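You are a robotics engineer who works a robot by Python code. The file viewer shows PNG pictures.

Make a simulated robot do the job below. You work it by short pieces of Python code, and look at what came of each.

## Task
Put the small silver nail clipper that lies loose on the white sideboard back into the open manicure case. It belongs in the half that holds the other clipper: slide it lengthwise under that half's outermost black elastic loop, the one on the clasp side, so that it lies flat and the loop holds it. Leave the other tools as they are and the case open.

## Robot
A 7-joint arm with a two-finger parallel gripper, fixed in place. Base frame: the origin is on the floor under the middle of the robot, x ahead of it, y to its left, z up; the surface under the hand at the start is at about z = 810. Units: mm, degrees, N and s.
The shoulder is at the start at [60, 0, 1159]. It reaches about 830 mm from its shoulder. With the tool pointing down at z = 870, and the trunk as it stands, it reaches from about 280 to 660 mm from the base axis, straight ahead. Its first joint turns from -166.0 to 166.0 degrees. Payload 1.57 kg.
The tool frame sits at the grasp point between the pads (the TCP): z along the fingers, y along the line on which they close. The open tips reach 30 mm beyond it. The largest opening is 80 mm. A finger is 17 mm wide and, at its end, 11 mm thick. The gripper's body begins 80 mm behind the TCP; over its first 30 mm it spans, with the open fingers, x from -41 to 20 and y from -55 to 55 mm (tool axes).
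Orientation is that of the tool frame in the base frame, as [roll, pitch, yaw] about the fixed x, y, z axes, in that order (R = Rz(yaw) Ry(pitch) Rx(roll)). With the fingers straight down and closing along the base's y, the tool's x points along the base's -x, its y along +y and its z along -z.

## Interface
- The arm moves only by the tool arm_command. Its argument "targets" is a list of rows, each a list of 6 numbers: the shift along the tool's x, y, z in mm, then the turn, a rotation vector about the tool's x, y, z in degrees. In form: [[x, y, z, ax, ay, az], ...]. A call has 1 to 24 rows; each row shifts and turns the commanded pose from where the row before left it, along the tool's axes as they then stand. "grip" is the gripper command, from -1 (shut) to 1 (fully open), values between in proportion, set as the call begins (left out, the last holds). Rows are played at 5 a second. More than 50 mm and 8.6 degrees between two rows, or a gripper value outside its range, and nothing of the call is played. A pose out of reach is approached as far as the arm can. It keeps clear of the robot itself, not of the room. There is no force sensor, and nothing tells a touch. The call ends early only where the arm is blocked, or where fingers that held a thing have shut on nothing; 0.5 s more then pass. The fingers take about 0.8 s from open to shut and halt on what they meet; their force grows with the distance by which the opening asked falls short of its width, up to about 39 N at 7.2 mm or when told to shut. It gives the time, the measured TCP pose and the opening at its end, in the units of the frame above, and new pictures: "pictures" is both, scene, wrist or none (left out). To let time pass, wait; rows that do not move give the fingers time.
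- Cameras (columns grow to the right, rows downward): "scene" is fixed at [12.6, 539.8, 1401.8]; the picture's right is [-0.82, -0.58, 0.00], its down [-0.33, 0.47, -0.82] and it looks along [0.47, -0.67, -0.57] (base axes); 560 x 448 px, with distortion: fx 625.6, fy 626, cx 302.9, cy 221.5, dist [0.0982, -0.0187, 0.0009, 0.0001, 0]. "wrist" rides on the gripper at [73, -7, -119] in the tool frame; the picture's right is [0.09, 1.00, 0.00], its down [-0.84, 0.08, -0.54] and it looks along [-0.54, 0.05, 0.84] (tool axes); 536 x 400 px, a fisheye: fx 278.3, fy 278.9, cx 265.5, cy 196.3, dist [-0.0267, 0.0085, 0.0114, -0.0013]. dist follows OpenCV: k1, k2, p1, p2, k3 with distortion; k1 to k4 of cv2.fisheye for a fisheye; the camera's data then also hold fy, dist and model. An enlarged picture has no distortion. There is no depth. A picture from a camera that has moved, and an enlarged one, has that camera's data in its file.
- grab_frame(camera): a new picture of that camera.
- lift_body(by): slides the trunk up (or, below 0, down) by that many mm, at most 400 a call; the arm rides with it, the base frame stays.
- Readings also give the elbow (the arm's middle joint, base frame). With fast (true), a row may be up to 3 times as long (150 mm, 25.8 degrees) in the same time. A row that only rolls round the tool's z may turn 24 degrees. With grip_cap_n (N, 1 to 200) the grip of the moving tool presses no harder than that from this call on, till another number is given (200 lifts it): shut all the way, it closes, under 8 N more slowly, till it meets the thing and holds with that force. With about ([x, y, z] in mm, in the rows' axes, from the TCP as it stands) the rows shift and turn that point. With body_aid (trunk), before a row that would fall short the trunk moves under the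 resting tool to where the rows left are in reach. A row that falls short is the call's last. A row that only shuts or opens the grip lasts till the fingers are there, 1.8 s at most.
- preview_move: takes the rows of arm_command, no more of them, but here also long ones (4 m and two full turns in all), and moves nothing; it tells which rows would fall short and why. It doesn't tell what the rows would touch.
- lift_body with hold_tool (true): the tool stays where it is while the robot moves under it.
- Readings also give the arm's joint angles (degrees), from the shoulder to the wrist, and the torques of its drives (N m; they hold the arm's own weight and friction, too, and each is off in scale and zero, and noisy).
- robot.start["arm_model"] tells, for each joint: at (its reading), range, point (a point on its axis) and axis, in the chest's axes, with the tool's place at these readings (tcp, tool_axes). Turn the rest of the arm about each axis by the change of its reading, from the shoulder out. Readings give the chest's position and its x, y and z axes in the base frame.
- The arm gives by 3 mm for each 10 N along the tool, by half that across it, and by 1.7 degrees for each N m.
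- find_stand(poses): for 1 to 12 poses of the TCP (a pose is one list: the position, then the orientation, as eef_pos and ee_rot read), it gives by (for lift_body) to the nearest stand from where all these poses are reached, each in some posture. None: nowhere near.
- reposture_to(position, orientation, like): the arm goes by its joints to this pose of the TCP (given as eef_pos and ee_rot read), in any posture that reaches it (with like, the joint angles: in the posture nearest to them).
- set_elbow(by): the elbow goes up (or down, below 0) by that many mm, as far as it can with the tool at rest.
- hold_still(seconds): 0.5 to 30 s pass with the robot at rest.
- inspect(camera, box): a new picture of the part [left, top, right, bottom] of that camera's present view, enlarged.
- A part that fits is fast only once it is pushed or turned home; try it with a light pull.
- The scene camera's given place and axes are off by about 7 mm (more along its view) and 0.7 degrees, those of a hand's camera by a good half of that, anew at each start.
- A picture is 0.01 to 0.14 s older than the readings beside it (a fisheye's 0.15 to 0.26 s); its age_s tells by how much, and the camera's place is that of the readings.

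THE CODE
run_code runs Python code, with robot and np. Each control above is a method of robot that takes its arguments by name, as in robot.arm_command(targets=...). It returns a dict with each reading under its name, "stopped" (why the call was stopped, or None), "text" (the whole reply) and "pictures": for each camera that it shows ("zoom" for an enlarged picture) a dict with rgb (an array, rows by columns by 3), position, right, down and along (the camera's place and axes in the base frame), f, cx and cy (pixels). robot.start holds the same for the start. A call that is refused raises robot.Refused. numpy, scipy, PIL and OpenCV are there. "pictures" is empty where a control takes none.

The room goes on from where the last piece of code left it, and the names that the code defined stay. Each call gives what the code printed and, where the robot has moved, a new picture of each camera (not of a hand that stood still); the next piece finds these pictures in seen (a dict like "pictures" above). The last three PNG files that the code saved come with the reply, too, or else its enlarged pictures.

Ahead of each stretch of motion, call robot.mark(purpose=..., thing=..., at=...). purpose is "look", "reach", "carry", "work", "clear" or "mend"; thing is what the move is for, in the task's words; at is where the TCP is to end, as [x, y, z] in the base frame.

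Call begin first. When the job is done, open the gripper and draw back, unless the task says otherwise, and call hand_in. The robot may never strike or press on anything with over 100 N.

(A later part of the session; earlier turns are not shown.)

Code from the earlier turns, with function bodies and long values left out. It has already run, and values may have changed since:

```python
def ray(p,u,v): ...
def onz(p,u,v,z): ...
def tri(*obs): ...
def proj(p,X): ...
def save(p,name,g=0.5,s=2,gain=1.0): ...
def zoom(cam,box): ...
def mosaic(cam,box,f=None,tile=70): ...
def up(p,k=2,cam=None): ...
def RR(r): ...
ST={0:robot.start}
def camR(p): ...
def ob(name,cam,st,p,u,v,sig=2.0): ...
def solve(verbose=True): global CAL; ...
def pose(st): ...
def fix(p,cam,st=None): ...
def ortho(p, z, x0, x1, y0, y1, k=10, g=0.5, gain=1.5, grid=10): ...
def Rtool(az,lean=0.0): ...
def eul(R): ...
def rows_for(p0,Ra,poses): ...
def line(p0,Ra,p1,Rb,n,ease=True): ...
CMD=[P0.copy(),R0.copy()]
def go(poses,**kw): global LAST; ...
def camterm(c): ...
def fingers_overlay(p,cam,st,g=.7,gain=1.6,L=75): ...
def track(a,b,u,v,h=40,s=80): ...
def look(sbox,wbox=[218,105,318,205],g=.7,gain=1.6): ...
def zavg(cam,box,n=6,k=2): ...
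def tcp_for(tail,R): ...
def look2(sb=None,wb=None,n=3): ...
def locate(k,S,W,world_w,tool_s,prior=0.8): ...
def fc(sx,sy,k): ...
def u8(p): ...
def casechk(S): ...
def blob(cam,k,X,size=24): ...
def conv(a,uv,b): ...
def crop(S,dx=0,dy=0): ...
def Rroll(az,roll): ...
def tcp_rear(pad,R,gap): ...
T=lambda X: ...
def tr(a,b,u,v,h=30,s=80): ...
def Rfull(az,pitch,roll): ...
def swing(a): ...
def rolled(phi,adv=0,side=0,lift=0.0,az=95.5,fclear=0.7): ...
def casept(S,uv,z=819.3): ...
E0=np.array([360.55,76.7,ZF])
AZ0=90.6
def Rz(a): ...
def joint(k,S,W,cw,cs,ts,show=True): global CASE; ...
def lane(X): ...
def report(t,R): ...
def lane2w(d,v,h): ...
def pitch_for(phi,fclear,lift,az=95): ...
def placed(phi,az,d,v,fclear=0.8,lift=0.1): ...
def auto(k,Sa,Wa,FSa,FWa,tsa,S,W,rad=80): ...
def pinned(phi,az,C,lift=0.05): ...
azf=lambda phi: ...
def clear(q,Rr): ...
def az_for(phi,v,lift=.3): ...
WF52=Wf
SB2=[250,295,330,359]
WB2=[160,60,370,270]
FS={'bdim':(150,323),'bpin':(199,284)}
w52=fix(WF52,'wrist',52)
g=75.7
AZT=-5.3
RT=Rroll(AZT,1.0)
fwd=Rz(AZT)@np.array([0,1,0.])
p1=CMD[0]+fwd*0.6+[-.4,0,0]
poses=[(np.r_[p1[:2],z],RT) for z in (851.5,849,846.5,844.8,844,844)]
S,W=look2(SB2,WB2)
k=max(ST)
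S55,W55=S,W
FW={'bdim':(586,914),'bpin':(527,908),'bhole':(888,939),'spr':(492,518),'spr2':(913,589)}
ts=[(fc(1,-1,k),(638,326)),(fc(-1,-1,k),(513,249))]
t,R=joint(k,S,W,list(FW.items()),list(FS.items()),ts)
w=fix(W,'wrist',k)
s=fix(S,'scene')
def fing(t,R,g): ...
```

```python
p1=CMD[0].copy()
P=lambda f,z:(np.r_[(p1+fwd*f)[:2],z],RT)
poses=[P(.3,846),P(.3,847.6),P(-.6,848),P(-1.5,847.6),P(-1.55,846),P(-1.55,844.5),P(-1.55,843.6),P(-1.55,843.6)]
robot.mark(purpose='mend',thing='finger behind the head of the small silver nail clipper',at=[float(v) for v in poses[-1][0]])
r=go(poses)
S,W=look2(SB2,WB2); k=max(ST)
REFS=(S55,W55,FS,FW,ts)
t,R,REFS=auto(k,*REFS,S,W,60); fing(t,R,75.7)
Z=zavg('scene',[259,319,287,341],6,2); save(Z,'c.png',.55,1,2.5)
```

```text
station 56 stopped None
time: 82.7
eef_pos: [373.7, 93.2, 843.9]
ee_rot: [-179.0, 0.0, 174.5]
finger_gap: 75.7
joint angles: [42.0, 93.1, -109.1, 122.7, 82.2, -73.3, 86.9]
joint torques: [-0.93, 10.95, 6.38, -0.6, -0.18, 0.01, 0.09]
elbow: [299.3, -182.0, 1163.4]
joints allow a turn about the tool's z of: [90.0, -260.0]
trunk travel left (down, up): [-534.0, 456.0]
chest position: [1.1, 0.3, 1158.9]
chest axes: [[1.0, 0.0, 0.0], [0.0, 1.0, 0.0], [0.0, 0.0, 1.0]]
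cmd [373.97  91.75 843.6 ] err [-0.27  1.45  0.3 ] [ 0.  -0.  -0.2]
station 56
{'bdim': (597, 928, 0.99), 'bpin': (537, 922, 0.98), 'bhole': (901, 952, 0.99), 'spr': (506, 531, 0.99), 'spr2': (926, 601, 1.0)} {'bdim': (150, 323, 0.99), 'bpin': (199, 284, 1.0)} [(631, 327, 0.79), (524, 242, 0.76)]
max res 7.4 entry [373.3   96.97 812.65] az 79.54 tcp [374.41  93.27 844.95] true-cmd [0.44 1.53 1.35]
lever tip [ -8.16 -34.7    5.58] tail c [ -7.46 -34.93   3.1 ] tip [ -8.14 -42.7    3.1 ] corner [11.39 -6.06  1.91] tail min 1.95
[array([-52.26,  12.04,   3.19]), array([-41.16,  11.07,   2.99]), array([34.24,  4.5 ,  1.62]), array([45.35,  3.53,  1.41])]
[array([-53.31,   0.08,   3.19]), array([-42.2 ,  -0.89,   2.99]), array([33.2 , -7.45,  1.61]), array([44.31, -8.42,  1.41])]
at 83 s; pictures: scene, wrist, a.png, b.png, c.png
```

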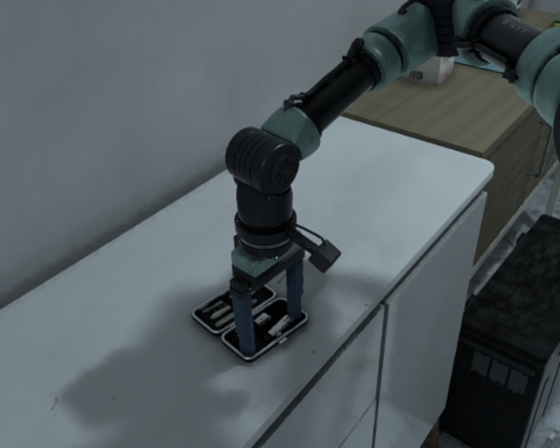

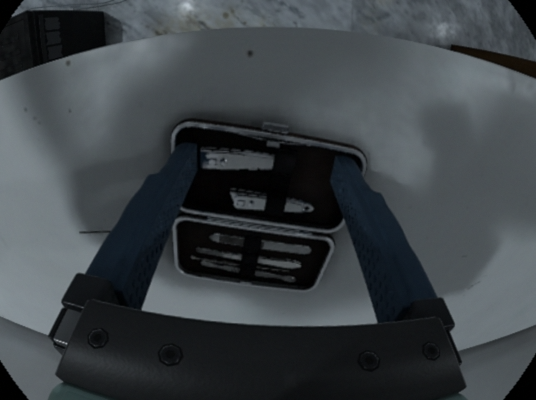

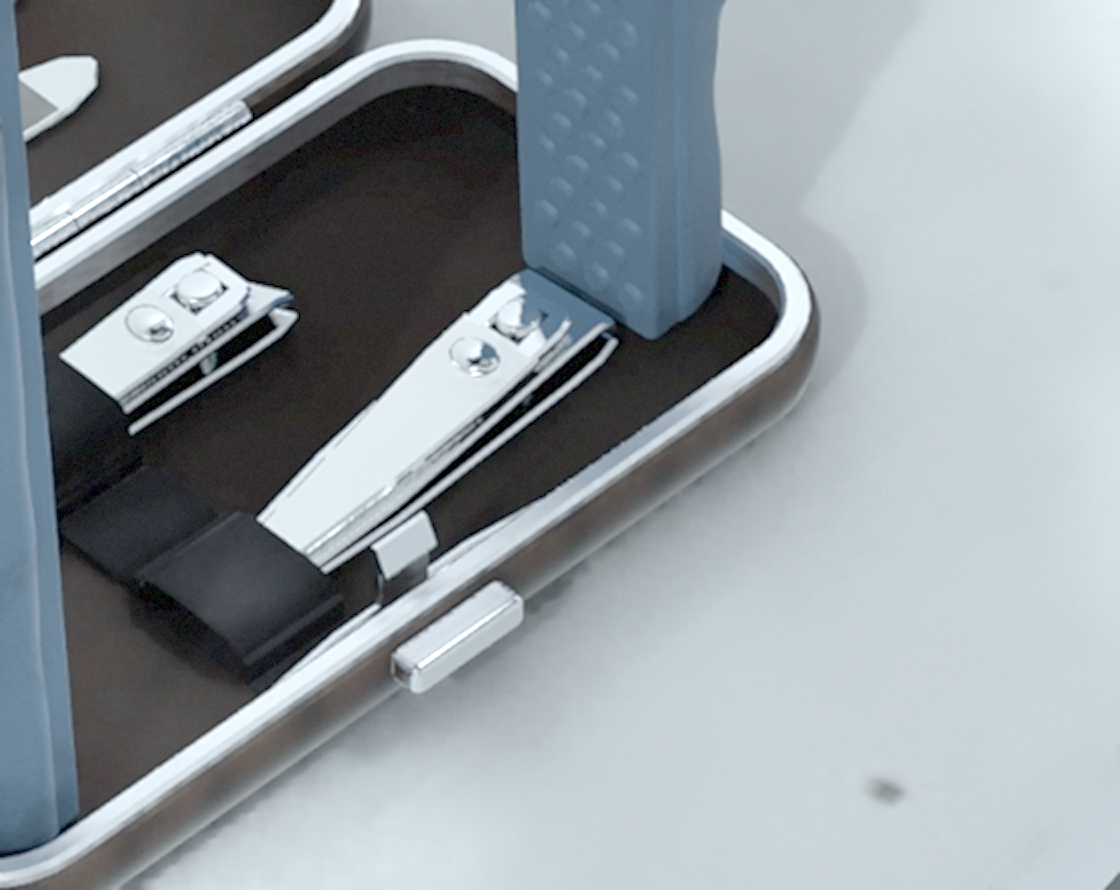

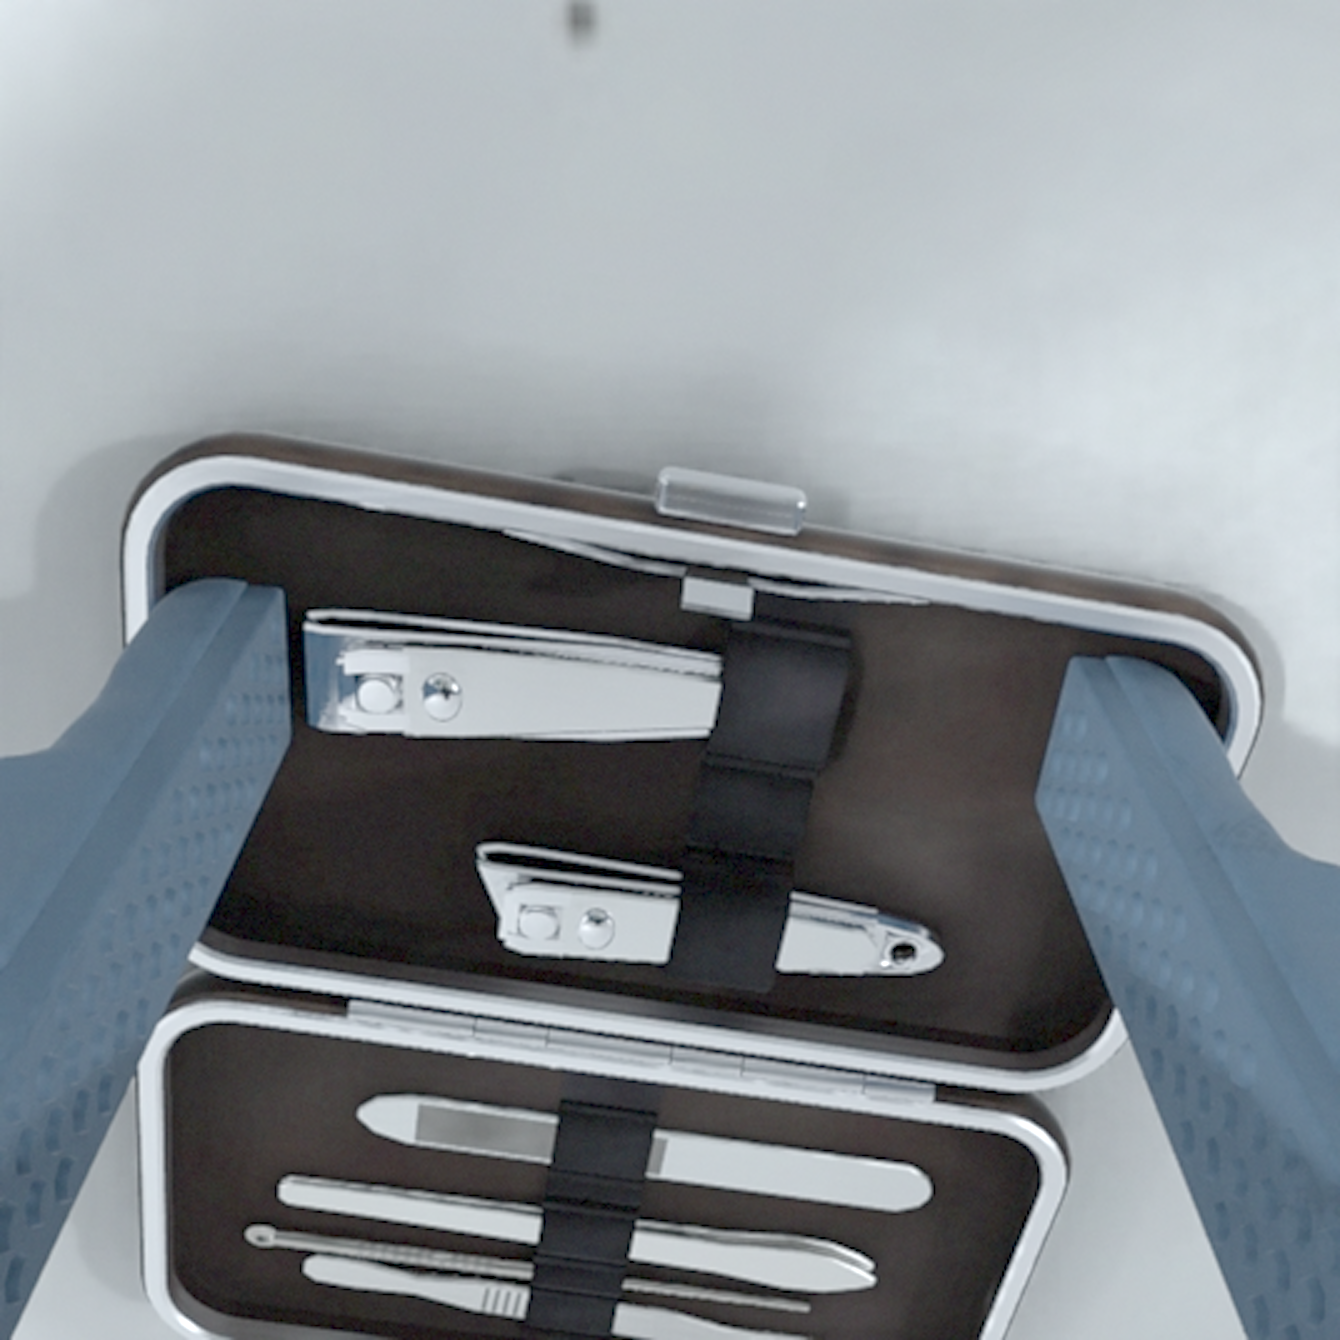

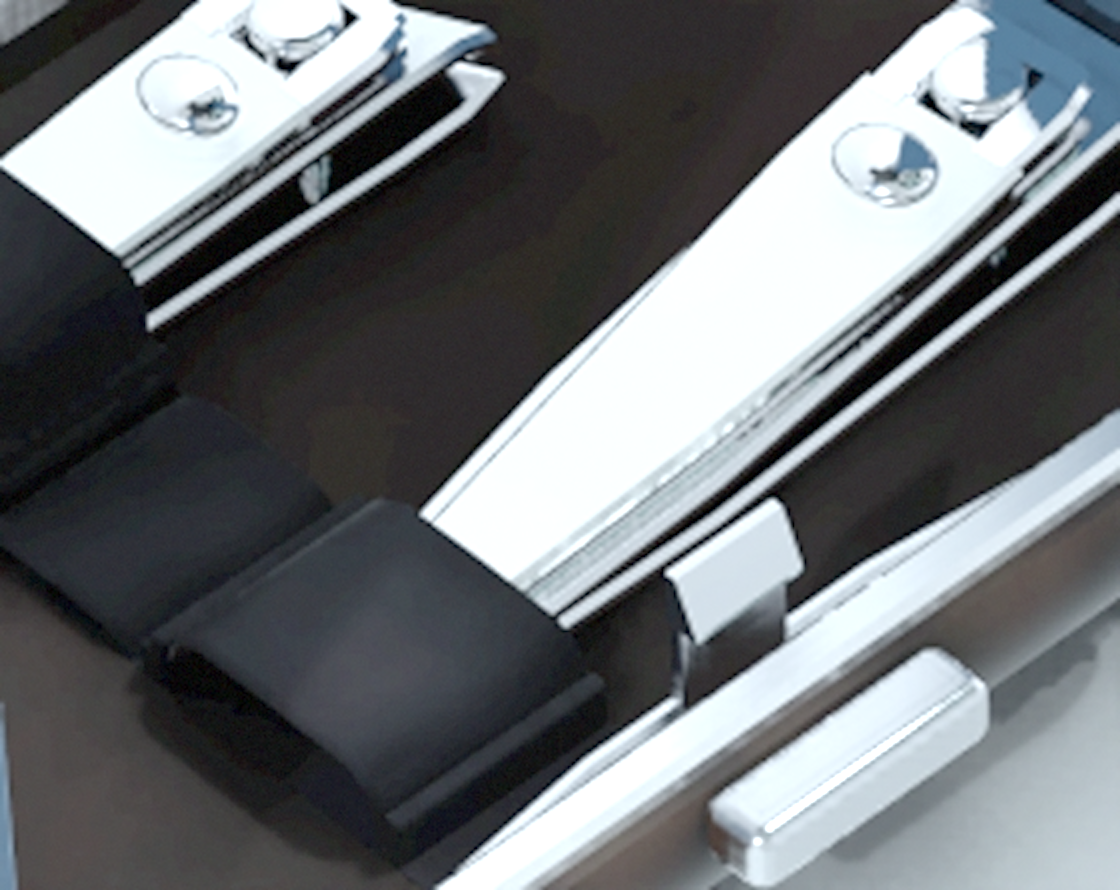

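```python
ts=[(fc(1,-1,k),(655,340)),(fc(-1,-1,k),(526,263))]
t,R=joint(k,S,W,list(REFS[3].items()),list(REFS[2].items()),ts); fing(t,R,75.7)
REFS=(S,W,REFS[2],REFS[3],[])
G0=75.7
PIN=CMD[0]+RT@np.array([0,G0/2+8,30]); PIN[2]-=2.5
def Tpose(gap):
    Rr=Rroll(AZT-1.9*np.clip((G0-1.5-gap)/17,0,1),1.2)
    return (PIN-Rr@np.array([0,gap/2+8,30]),Rr)
print(CMD[0],Tpose(G0)[0],Tpose(54.7)[0])
robot.mark(purpose='work',thing='small silver nail clipper, sliding it under the outermost elastic loop',at=[float(v) for v in Tpose(54.7)[0]])
a=Tpose(G0)
r=go([(a[0]+[0,0,1],a[1]),a],pictures='none')
r=go([Tpose(g) for g in (72.8,70.2,68.2,68.2,68.2)],grip=68.2/40-1,grip_cap_n=7)
S,W=look2(SB2,WB2); k=max(ST)
t,R,REFS=auto(k,*REFS,S,W,60); fing(t,R,r['finger_gap'])
Z=zavg('scene',[259,319,287,341],6,2); save(Z,'c.png',.55,1,2.5)
```

```text
max res 1.5 entry [372.46  96.99 812.65] az 80.04 tcp [373.39  93.33 844.04] true-cmd [-0.58  1.58  0.44]
[array([-52.34,  11.37,   2.23]), array([-41.22,  10.5 ,   2.04]), array([34.24,  4.65,  0.76]), array([45.36,  3.79,  0.57])]
[array([-53.26,  -0.6 ,   2.23]), array([-42.15,  -1.46,   2.04]), array([33.31, -7.31,  0.76]), array([44.43, -8.18,  0.57])]
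[373.97  91.75 843.6 ] [373.98  91.85 841.26] [373.81 102.43 841.04]
station 57 stopped None
time: 83.3
eef_pos: [373.2, 93.4, 843.3]
ee_rot: [-179.1, 0.0, 174.5]
finger_gap: 75.2
joint angles: [42.1, 93.0, -109.2, 122.7, 82.0, -73.2, 86.8]
joint torques: [-0.99, 9.68, 4.88, -0.04, -0.35, 0.19, 0.03]
elbow: [299.3, -182.0, 1163.4]
joints allow a turn about the tool's z of: [90.0, -260.0]
trunk travel left (down, up): [-534.0, 456.0]
chest position: [0.8, 0.1, 1159.0]
chest axes: [[1.0, 0.0, 0.0003], [0.0, 1.0, 0.0002], [-0.0003, -0.0002, 1.0]]
cmd [373.98  91.85 841.26] err [-0.78  1.55  2.04] [ 0.3  -0.03 -0.2 ]
station 58 stopped None
time: 84.4
eef_pos: [373.1, 95.7, 843.1]
ee_rot: [-179.1, -0.1, 174.0]
finger_gap: 69.3
joint angles: [41.6, 92.8, -109.0, 122.5, 81.9, -73.4, 87.6]
joint torques: [-1.61, 9.39, 5.53, -0.2, -0.21, 0.35, 0.07]
elbow: [304.6, -178.8, 1162.6]
joints allow a turn about the tool's z of: [100.0, -260.0]
trunk travel left (down, up): [-534.0, 456.0]
chest position: [0.7, -0.0, 1158.9]
chest axes: [[1.0, 0.0, 0.0004], [0.0, 1.0, 0.0003], [-0.0004, -0.0003, 1.0]]
cmd [373.84  95.63 841.18] err [-0.74  0.07  1.92] [ 0.31  0.07 -0.03]
station 58
{'bdim': (567, 935, 0.99), 'bpin': (506, 930, 0.97), 'bhole': (874, 956, 0.98), 'spr': (467, 537, 0.99), 'spr2': (891, 604, 0.99)} {'bdim': (151, 319, 0.98), 'bpin': (201, 280, 0.98)} []
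max res 0.8 entry [372.93  96.44 812.65] az 79.91 tcp [373.65  96.04 843.74] true-cmd [-0.2   0.4   2.56]
lever tip [ -4.37 -35.8    4.44] tail c [ -3.66 -36.02   1.96] tip [ -4.22 -43.8    1.98] corner [14.75 -6.86  0.76] tail min 0.8
[array([-45.99,  10.02,   1.8 ]), array([-34.87,   9.22,   1.63]), array([34.25,  4.27,  0.54]), array([45.37,  3.48,  0.37])]
[array([-46.85,  -1.95,   1.82]), array([-35.73,  -2.75,   1.65]), array([33.39, -7.7 ,  0.56]), array([44.51, -8.49,  0.39])]
at 84 s; pictures: scene, wrist, a.png, b.png, c.png
```

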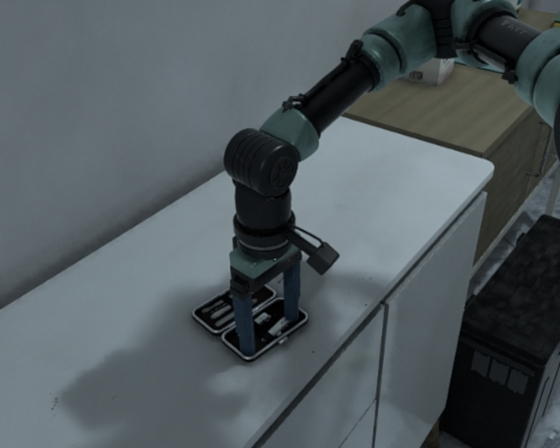

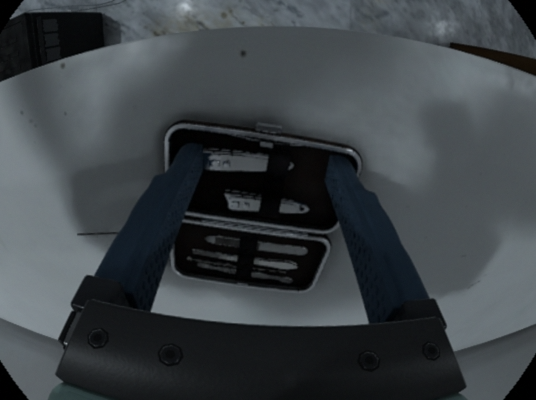

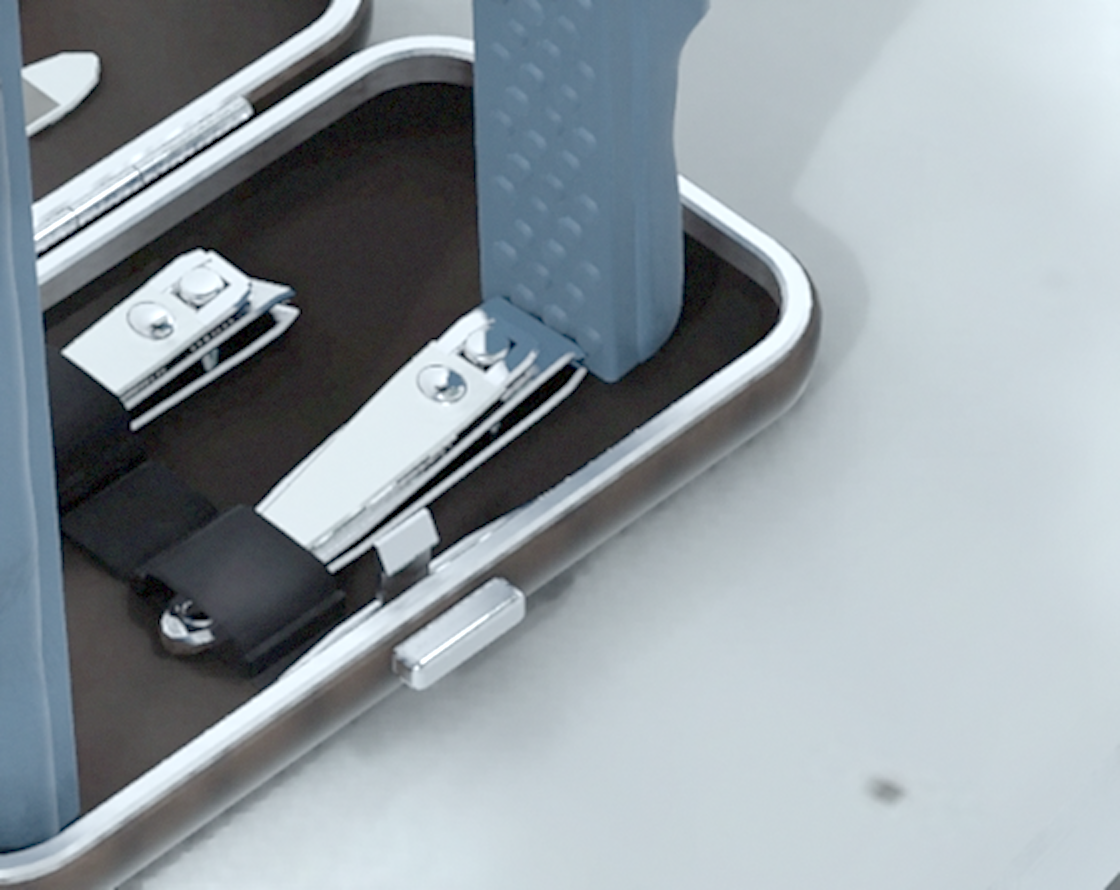

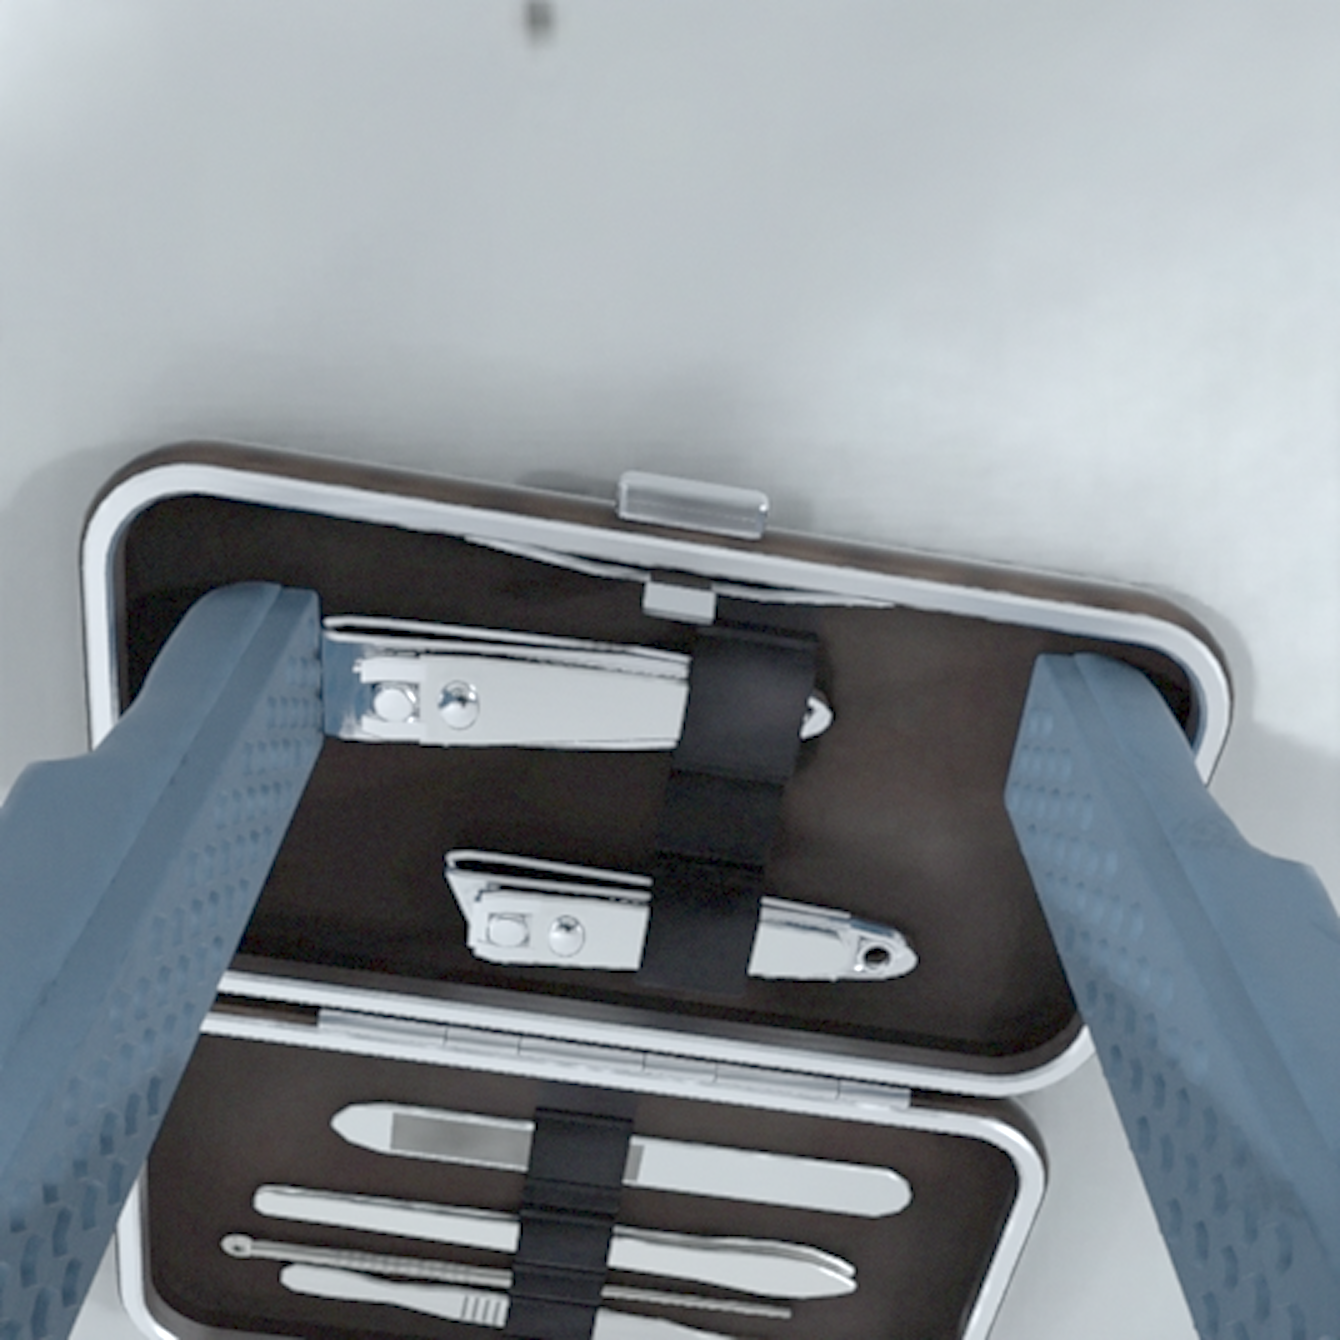

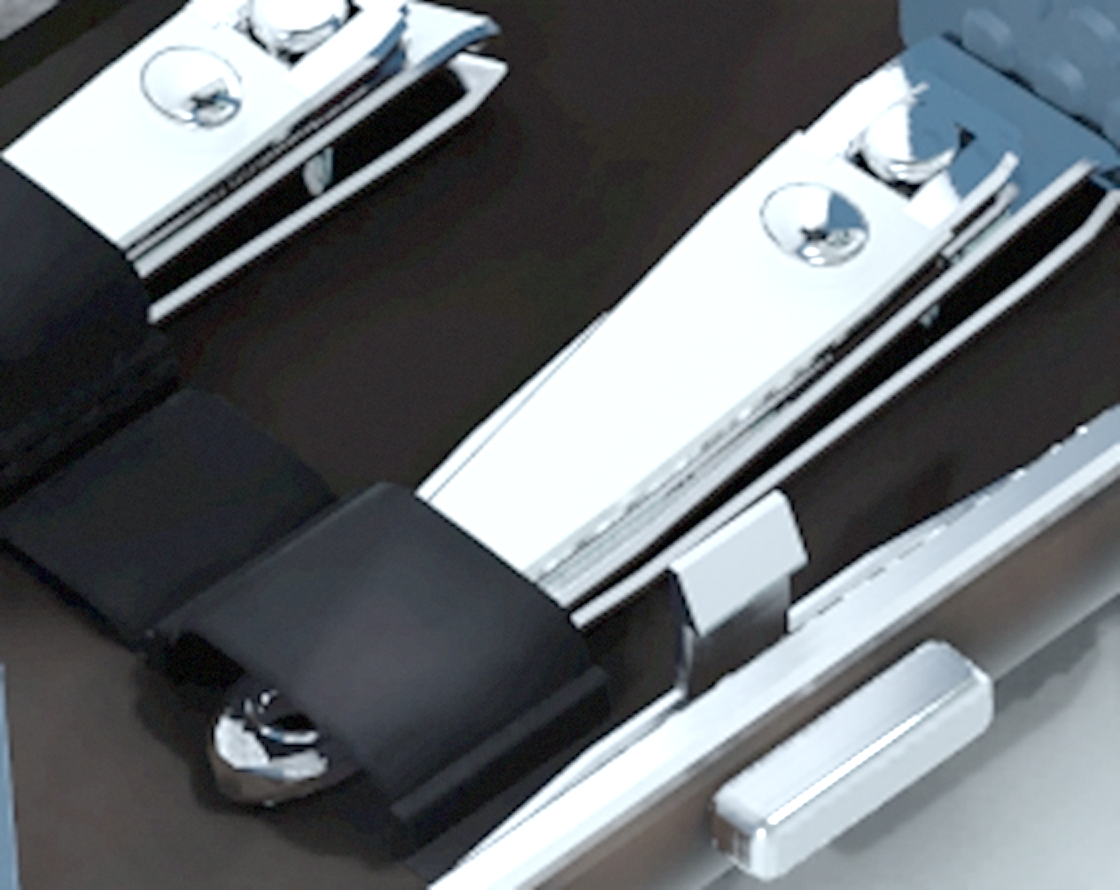

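```python
PIN[2]-=0.4
gs=[66.2,63.6,61,58.4,55.8,53.8,53.2,53.2,53.2]
robot.mark(purpose='work',thing='small silver nail clipper, sliding it under the outermost elastic loop',at=[float(v) for v in Tpose(53.2)[0]])
r=go([Tpose(g) for g in gs],grip=53/40-1,grip_cap_n=7.9)
S,W=look2(SB2,WB2); k=max(ST)
t,R,REFS=auto(k,*REFS,S,W,120); fing(t,R,r['finger_gap'])
Z=zavg('scene',[254,319,288,346],6,2); save(Z,'c.png',.55,1,2.5)
```

```text
station 59 stopped None
time: 86.3
eef_pos: [373.6, 103.1, 844.1]
ee_rot: [-178.9, 0.2, 172.9]
finger_gap: 52.9
joint angles: [40.1, 92.4, -108.8, 122.1, 81.7, -74.0, 90.1]
joint torques: [-1.08, 9.49, 5.79, -0.13, -0.16, 0.34, 0.0]
elbow: [307.8, -171.8, 1158.6]
joints allow a turn about the tool's z of: [80.0, -260.0]
trunk travel left (down, up): [-534.0, 456.0]
chest position: [0.8, -0.0, 1158.9]
chest axes: [[1.0, 0.0, 0.0004], [0.0, 1.0, 0.0003], [-0.0004, -0.0003, 1.0]]
cmd [373.9  103.17 840.62] err [-0.3  -0.07  3.48] [ 0.07 -0.21  0.1 ]
station 59
{'bdim': (495, 935, 0.97), 'bpin': (435, 932, 0.95), 'bhole': (806, 952, 0.98), 'spr': (408, 546, 0.98), 'spr2': (802, 601, 0.99)} {'bdim': (157, 318, 0.97), 'bpin': (207, 279, 0.97)} []
max res 5.8 entry [372.97  96.54 812.65] az 78.62 tcp [372.61 103.64 845.6 ] true-cmd [-1.29  0.46  4.98]
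lever tip [  2.59 -38.19   6.13] tail c [  3.29 -38.4    3.65] tip [  2.7  -46.18   3.63] corner [21.79 -9.3   2.54] tail min 2.51
[array([-30.72,   7.16,   3.69]), array([-19.6 ,   6.33,   3.48]), array([33.14,  2.38,  2.48]), array([44.26,  1.55,  2.27])]
[array([-31.61,  -4.81,   3.65]), array([-20.49,  -5.64,   3.44]), array([32.25, -9.58,  2.44]), array([ 43.37, -10.41,   2.23])]
at 86 s; pictures: scene, wrist, a.png, b.png, c.png
```

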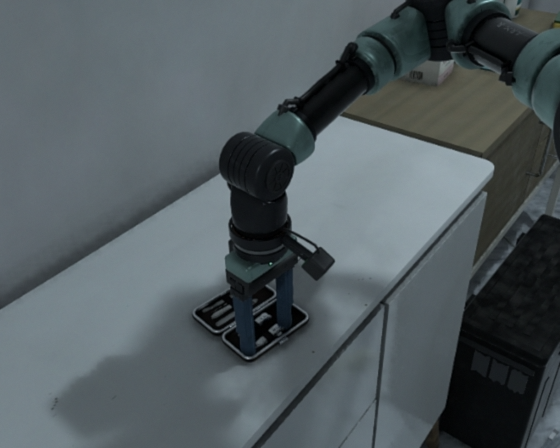

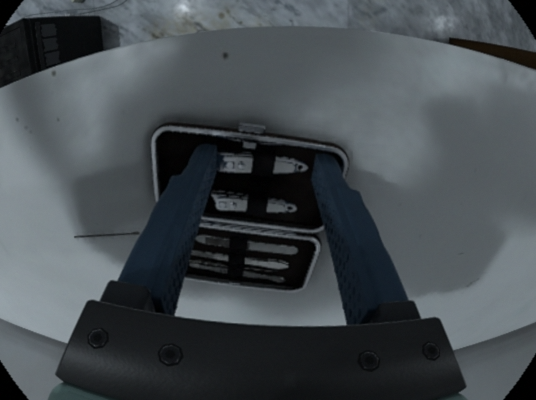

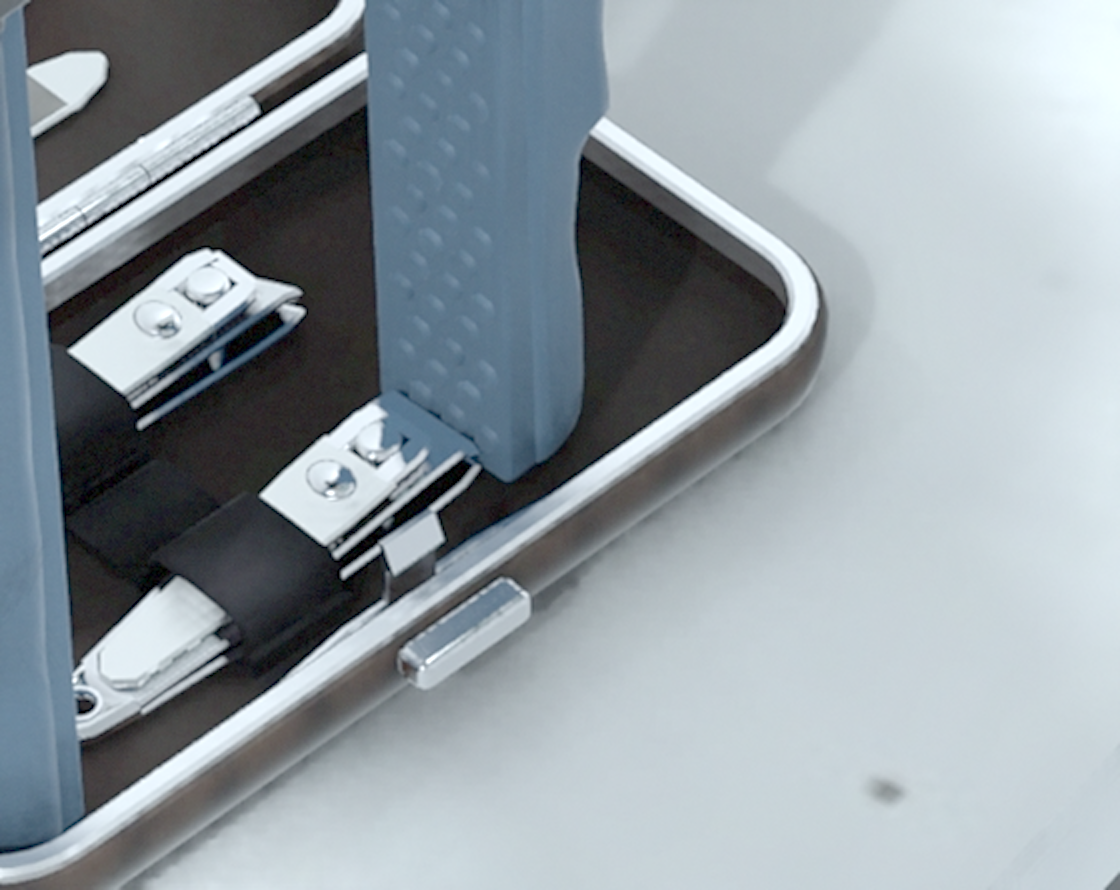

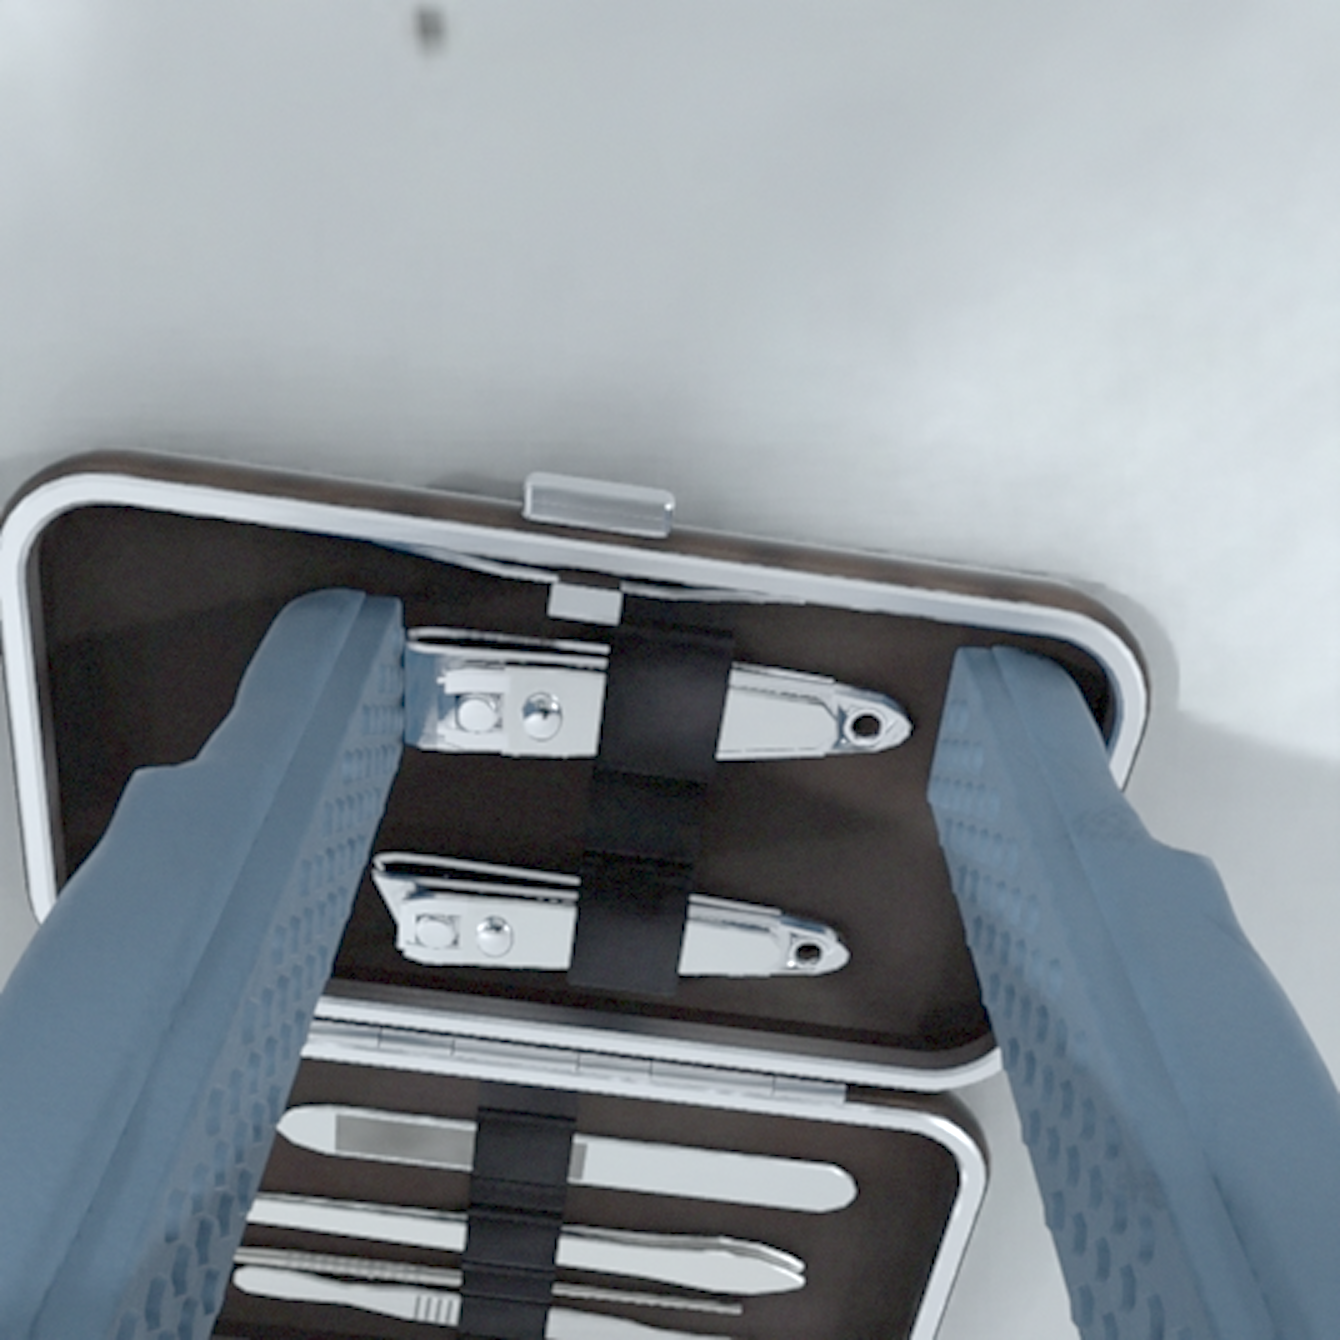

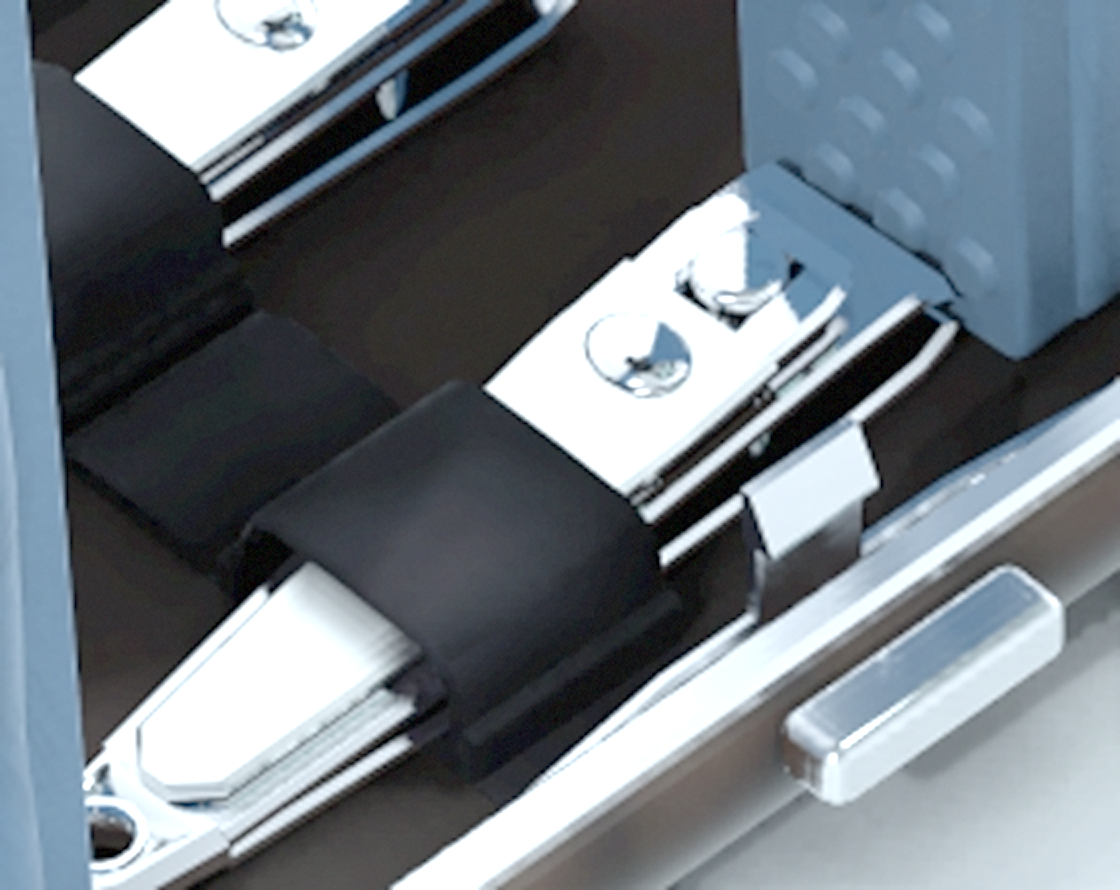

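```python
p0,R0=CMD[0].copy(),CMD[1]; fw=R0[:,1].copy(); fw[2]=0
pe=p0+[0,-15,130]
robot.mark(purpose='clear',thing='small silver nail clipper and manicure case',at=[float(v) for v in pe])
r=go([(p0-fw*.9+[0,0,3],R0),(p0-fw*1.8+[0,0,6.5],R0),(p0-fw*1.9+[0,0,14],R0)],pictures='none')
r=go(line(CMD[0],R0,pe,R0,5)+[(pe,R0)]*2,grip=1,grip_cap_n=200)
S=zavg('scene',[185,270,320,378],6,2); save(S,'a.png',.5,1,2)
Z=zavg('scene',[238,308,298,356],6,2); save(Z,'c.png',.55,1,2.5)
W=zavg('wrist',[205,60,305,160],6,2.5); save(W,'b.png',.5,1,2)
```

```text
station 60 stopped None
time: 87.3
eef_pos: [373.1, 102.2, 856.2]
ee_rot: [-178.7, 0.2, 172.8]
finger_gap: 53.2
joint angles: [40.4, 93.7, -107.7, 122.8, 83.2, -74.3, 90.0]
joint torques: [-0.84, 10.69, 7.09, -0.09, 0.01, 0.09, 0.04]
elbow: [305.8, -173.6, 1172.0]
joints allow a turn about the tool's z of: [80.0, -260.0]
trunk travel left (down, up): [-534.0, 456.0]
chest position: [0.3, 0.2, 1160.4]
chest axes: [[1.0, 0.0, 0.0001], [0.0, 1.0, -0.0001], [-0.0001, 0.0001, 1.0]]
cmd [373.66 101.29 854.62] err [-0.56  0.91  1.58] [-0.12 -0.19 -0.  ]
station 61 stopped None
time: 88.7
eef_pos: [373.2, 88.5, 970.8]
ee_rot: [-178.8, 0.2, 172.9]
finger_gap: 79.9
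joint angles: [46.8, 104.2, -89.8, 125.5, 101.4, -83.2, 85.1]
joint torques: [-1.29, 10.45, 6.17, -1.3, -0.24, 0.1, 0.05]
elbow: [280.8, -193.2, 1233.4]
joints allow a turn about the tool's z of: [80.0, -260.0]
trunk travel left (down, up): [-534.0, 456.0]
chest position: [-0.4, 0.3, 1158.8]
chest axes: [[1.0, 0.0, 0.0], [0.0, 1.0, 0.0], [0.0, 0.0, 1.0]]
cmd [373.9   88.17 970.62] err [-0.7   0.33  0.18] [-0.02 -0.2   0.1 ]
at 89 s; pictures: scene, wrist, a.png, c.png, b.png
```

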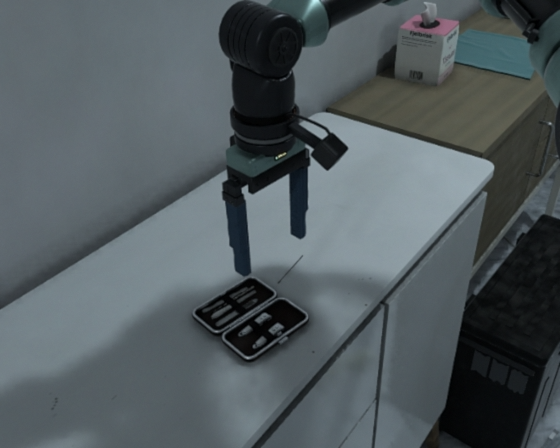

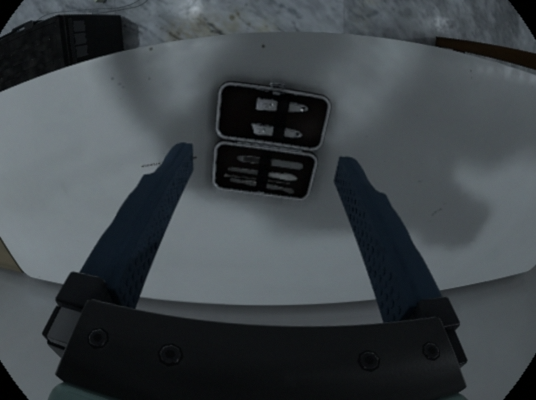

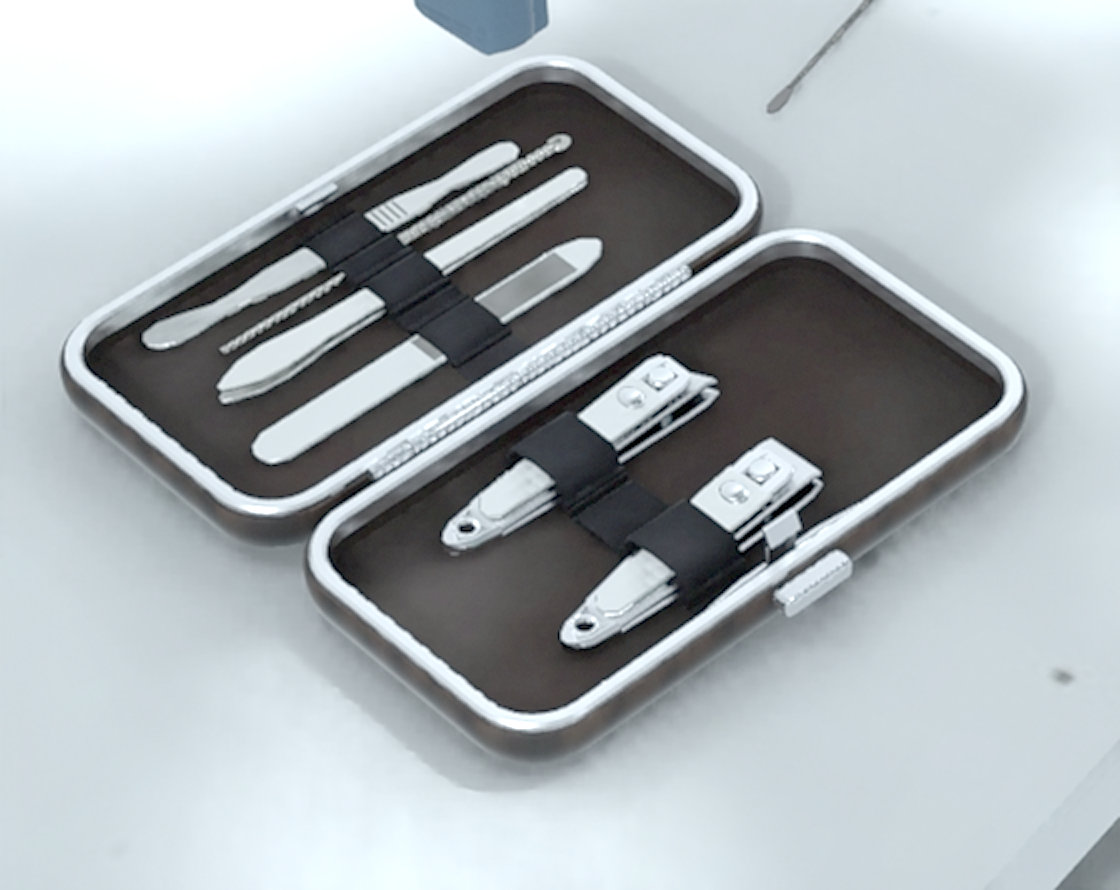

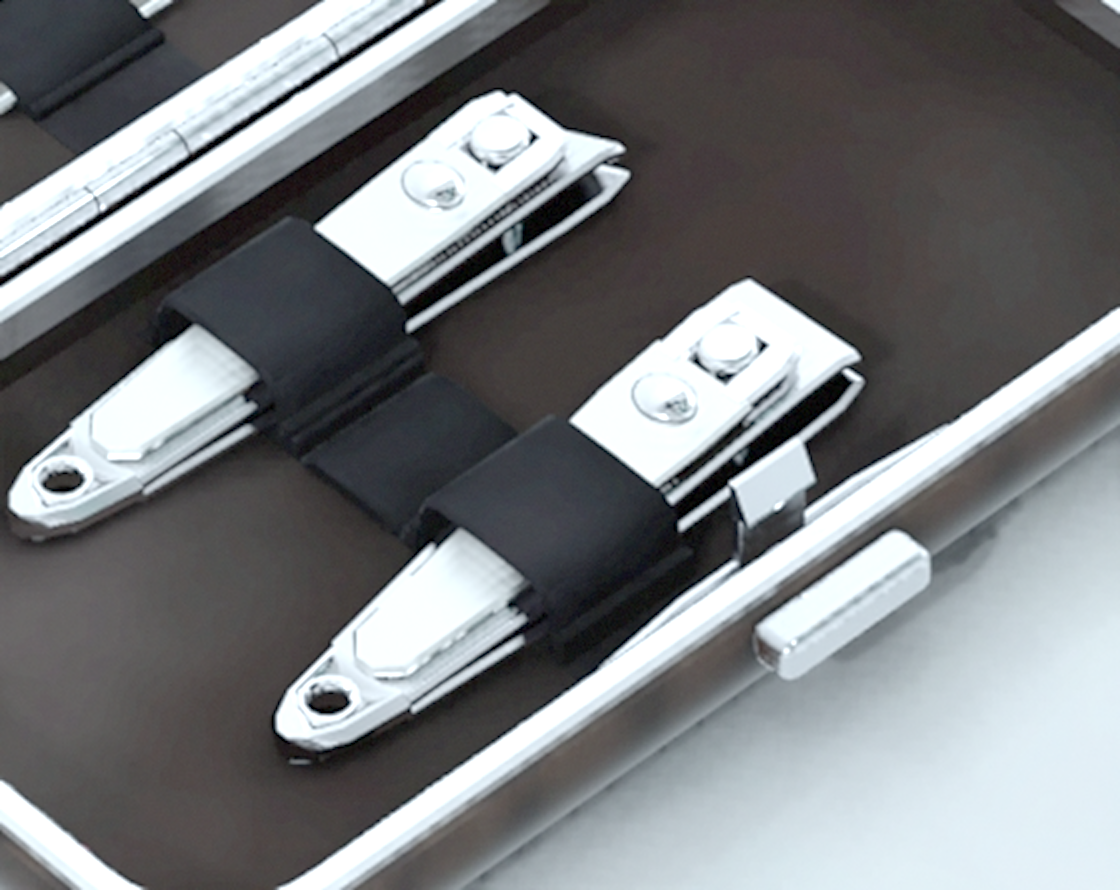

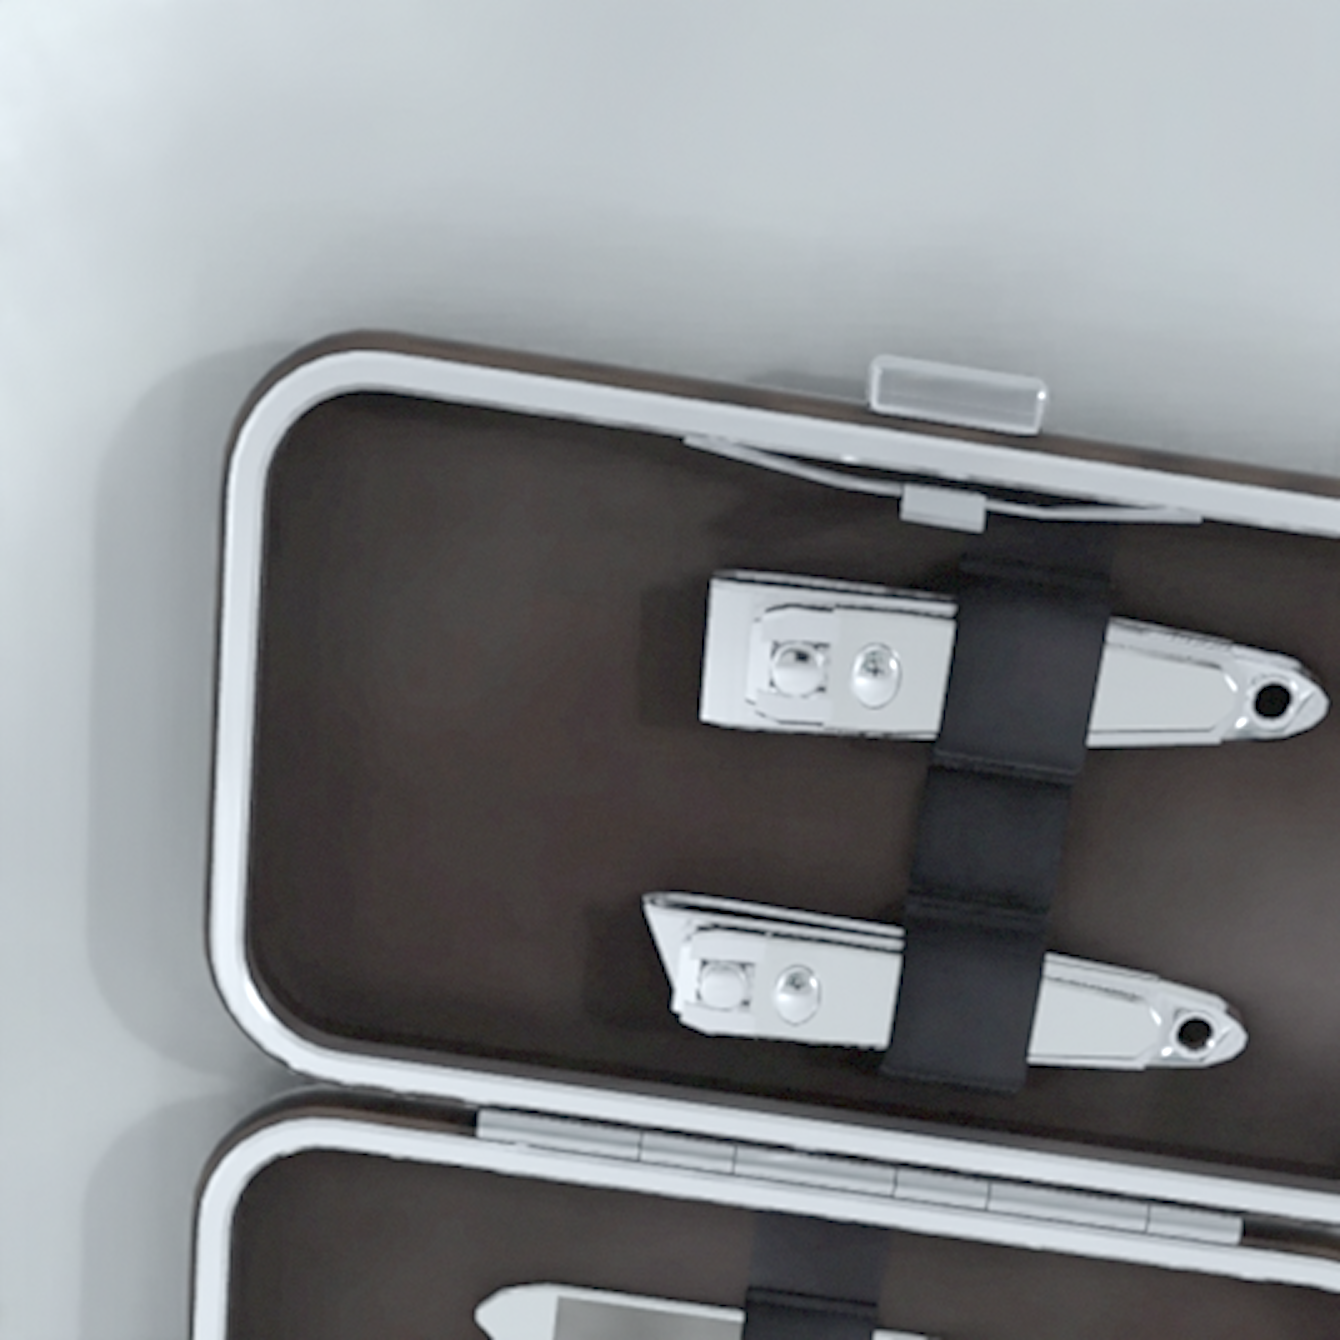

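```python
a=robot.start['pictures']['scene']['rgb']; b=robot.grab_frame(camera='scene')['pictures']['scene']['rgb']
save(np.hstack([a,b]).astype(np.float32),'a.png',.6,1.6,1.3)
save(np.hstack([a[230:400,160:380],b[230:400,160:380]]).astype(np.float32),'b.png',.55,4,1.6)
print('entry moved',CASE[0]-E0,np.linalg.norm(CASE[0]-E0),'turn',CASE[1]-AZ0)
```

```text
entry moved [12.42 19.84  0.  ] 23.409584712850904 turn -11.980300558367773
at 89 s; pictures: a.png, b.png
```

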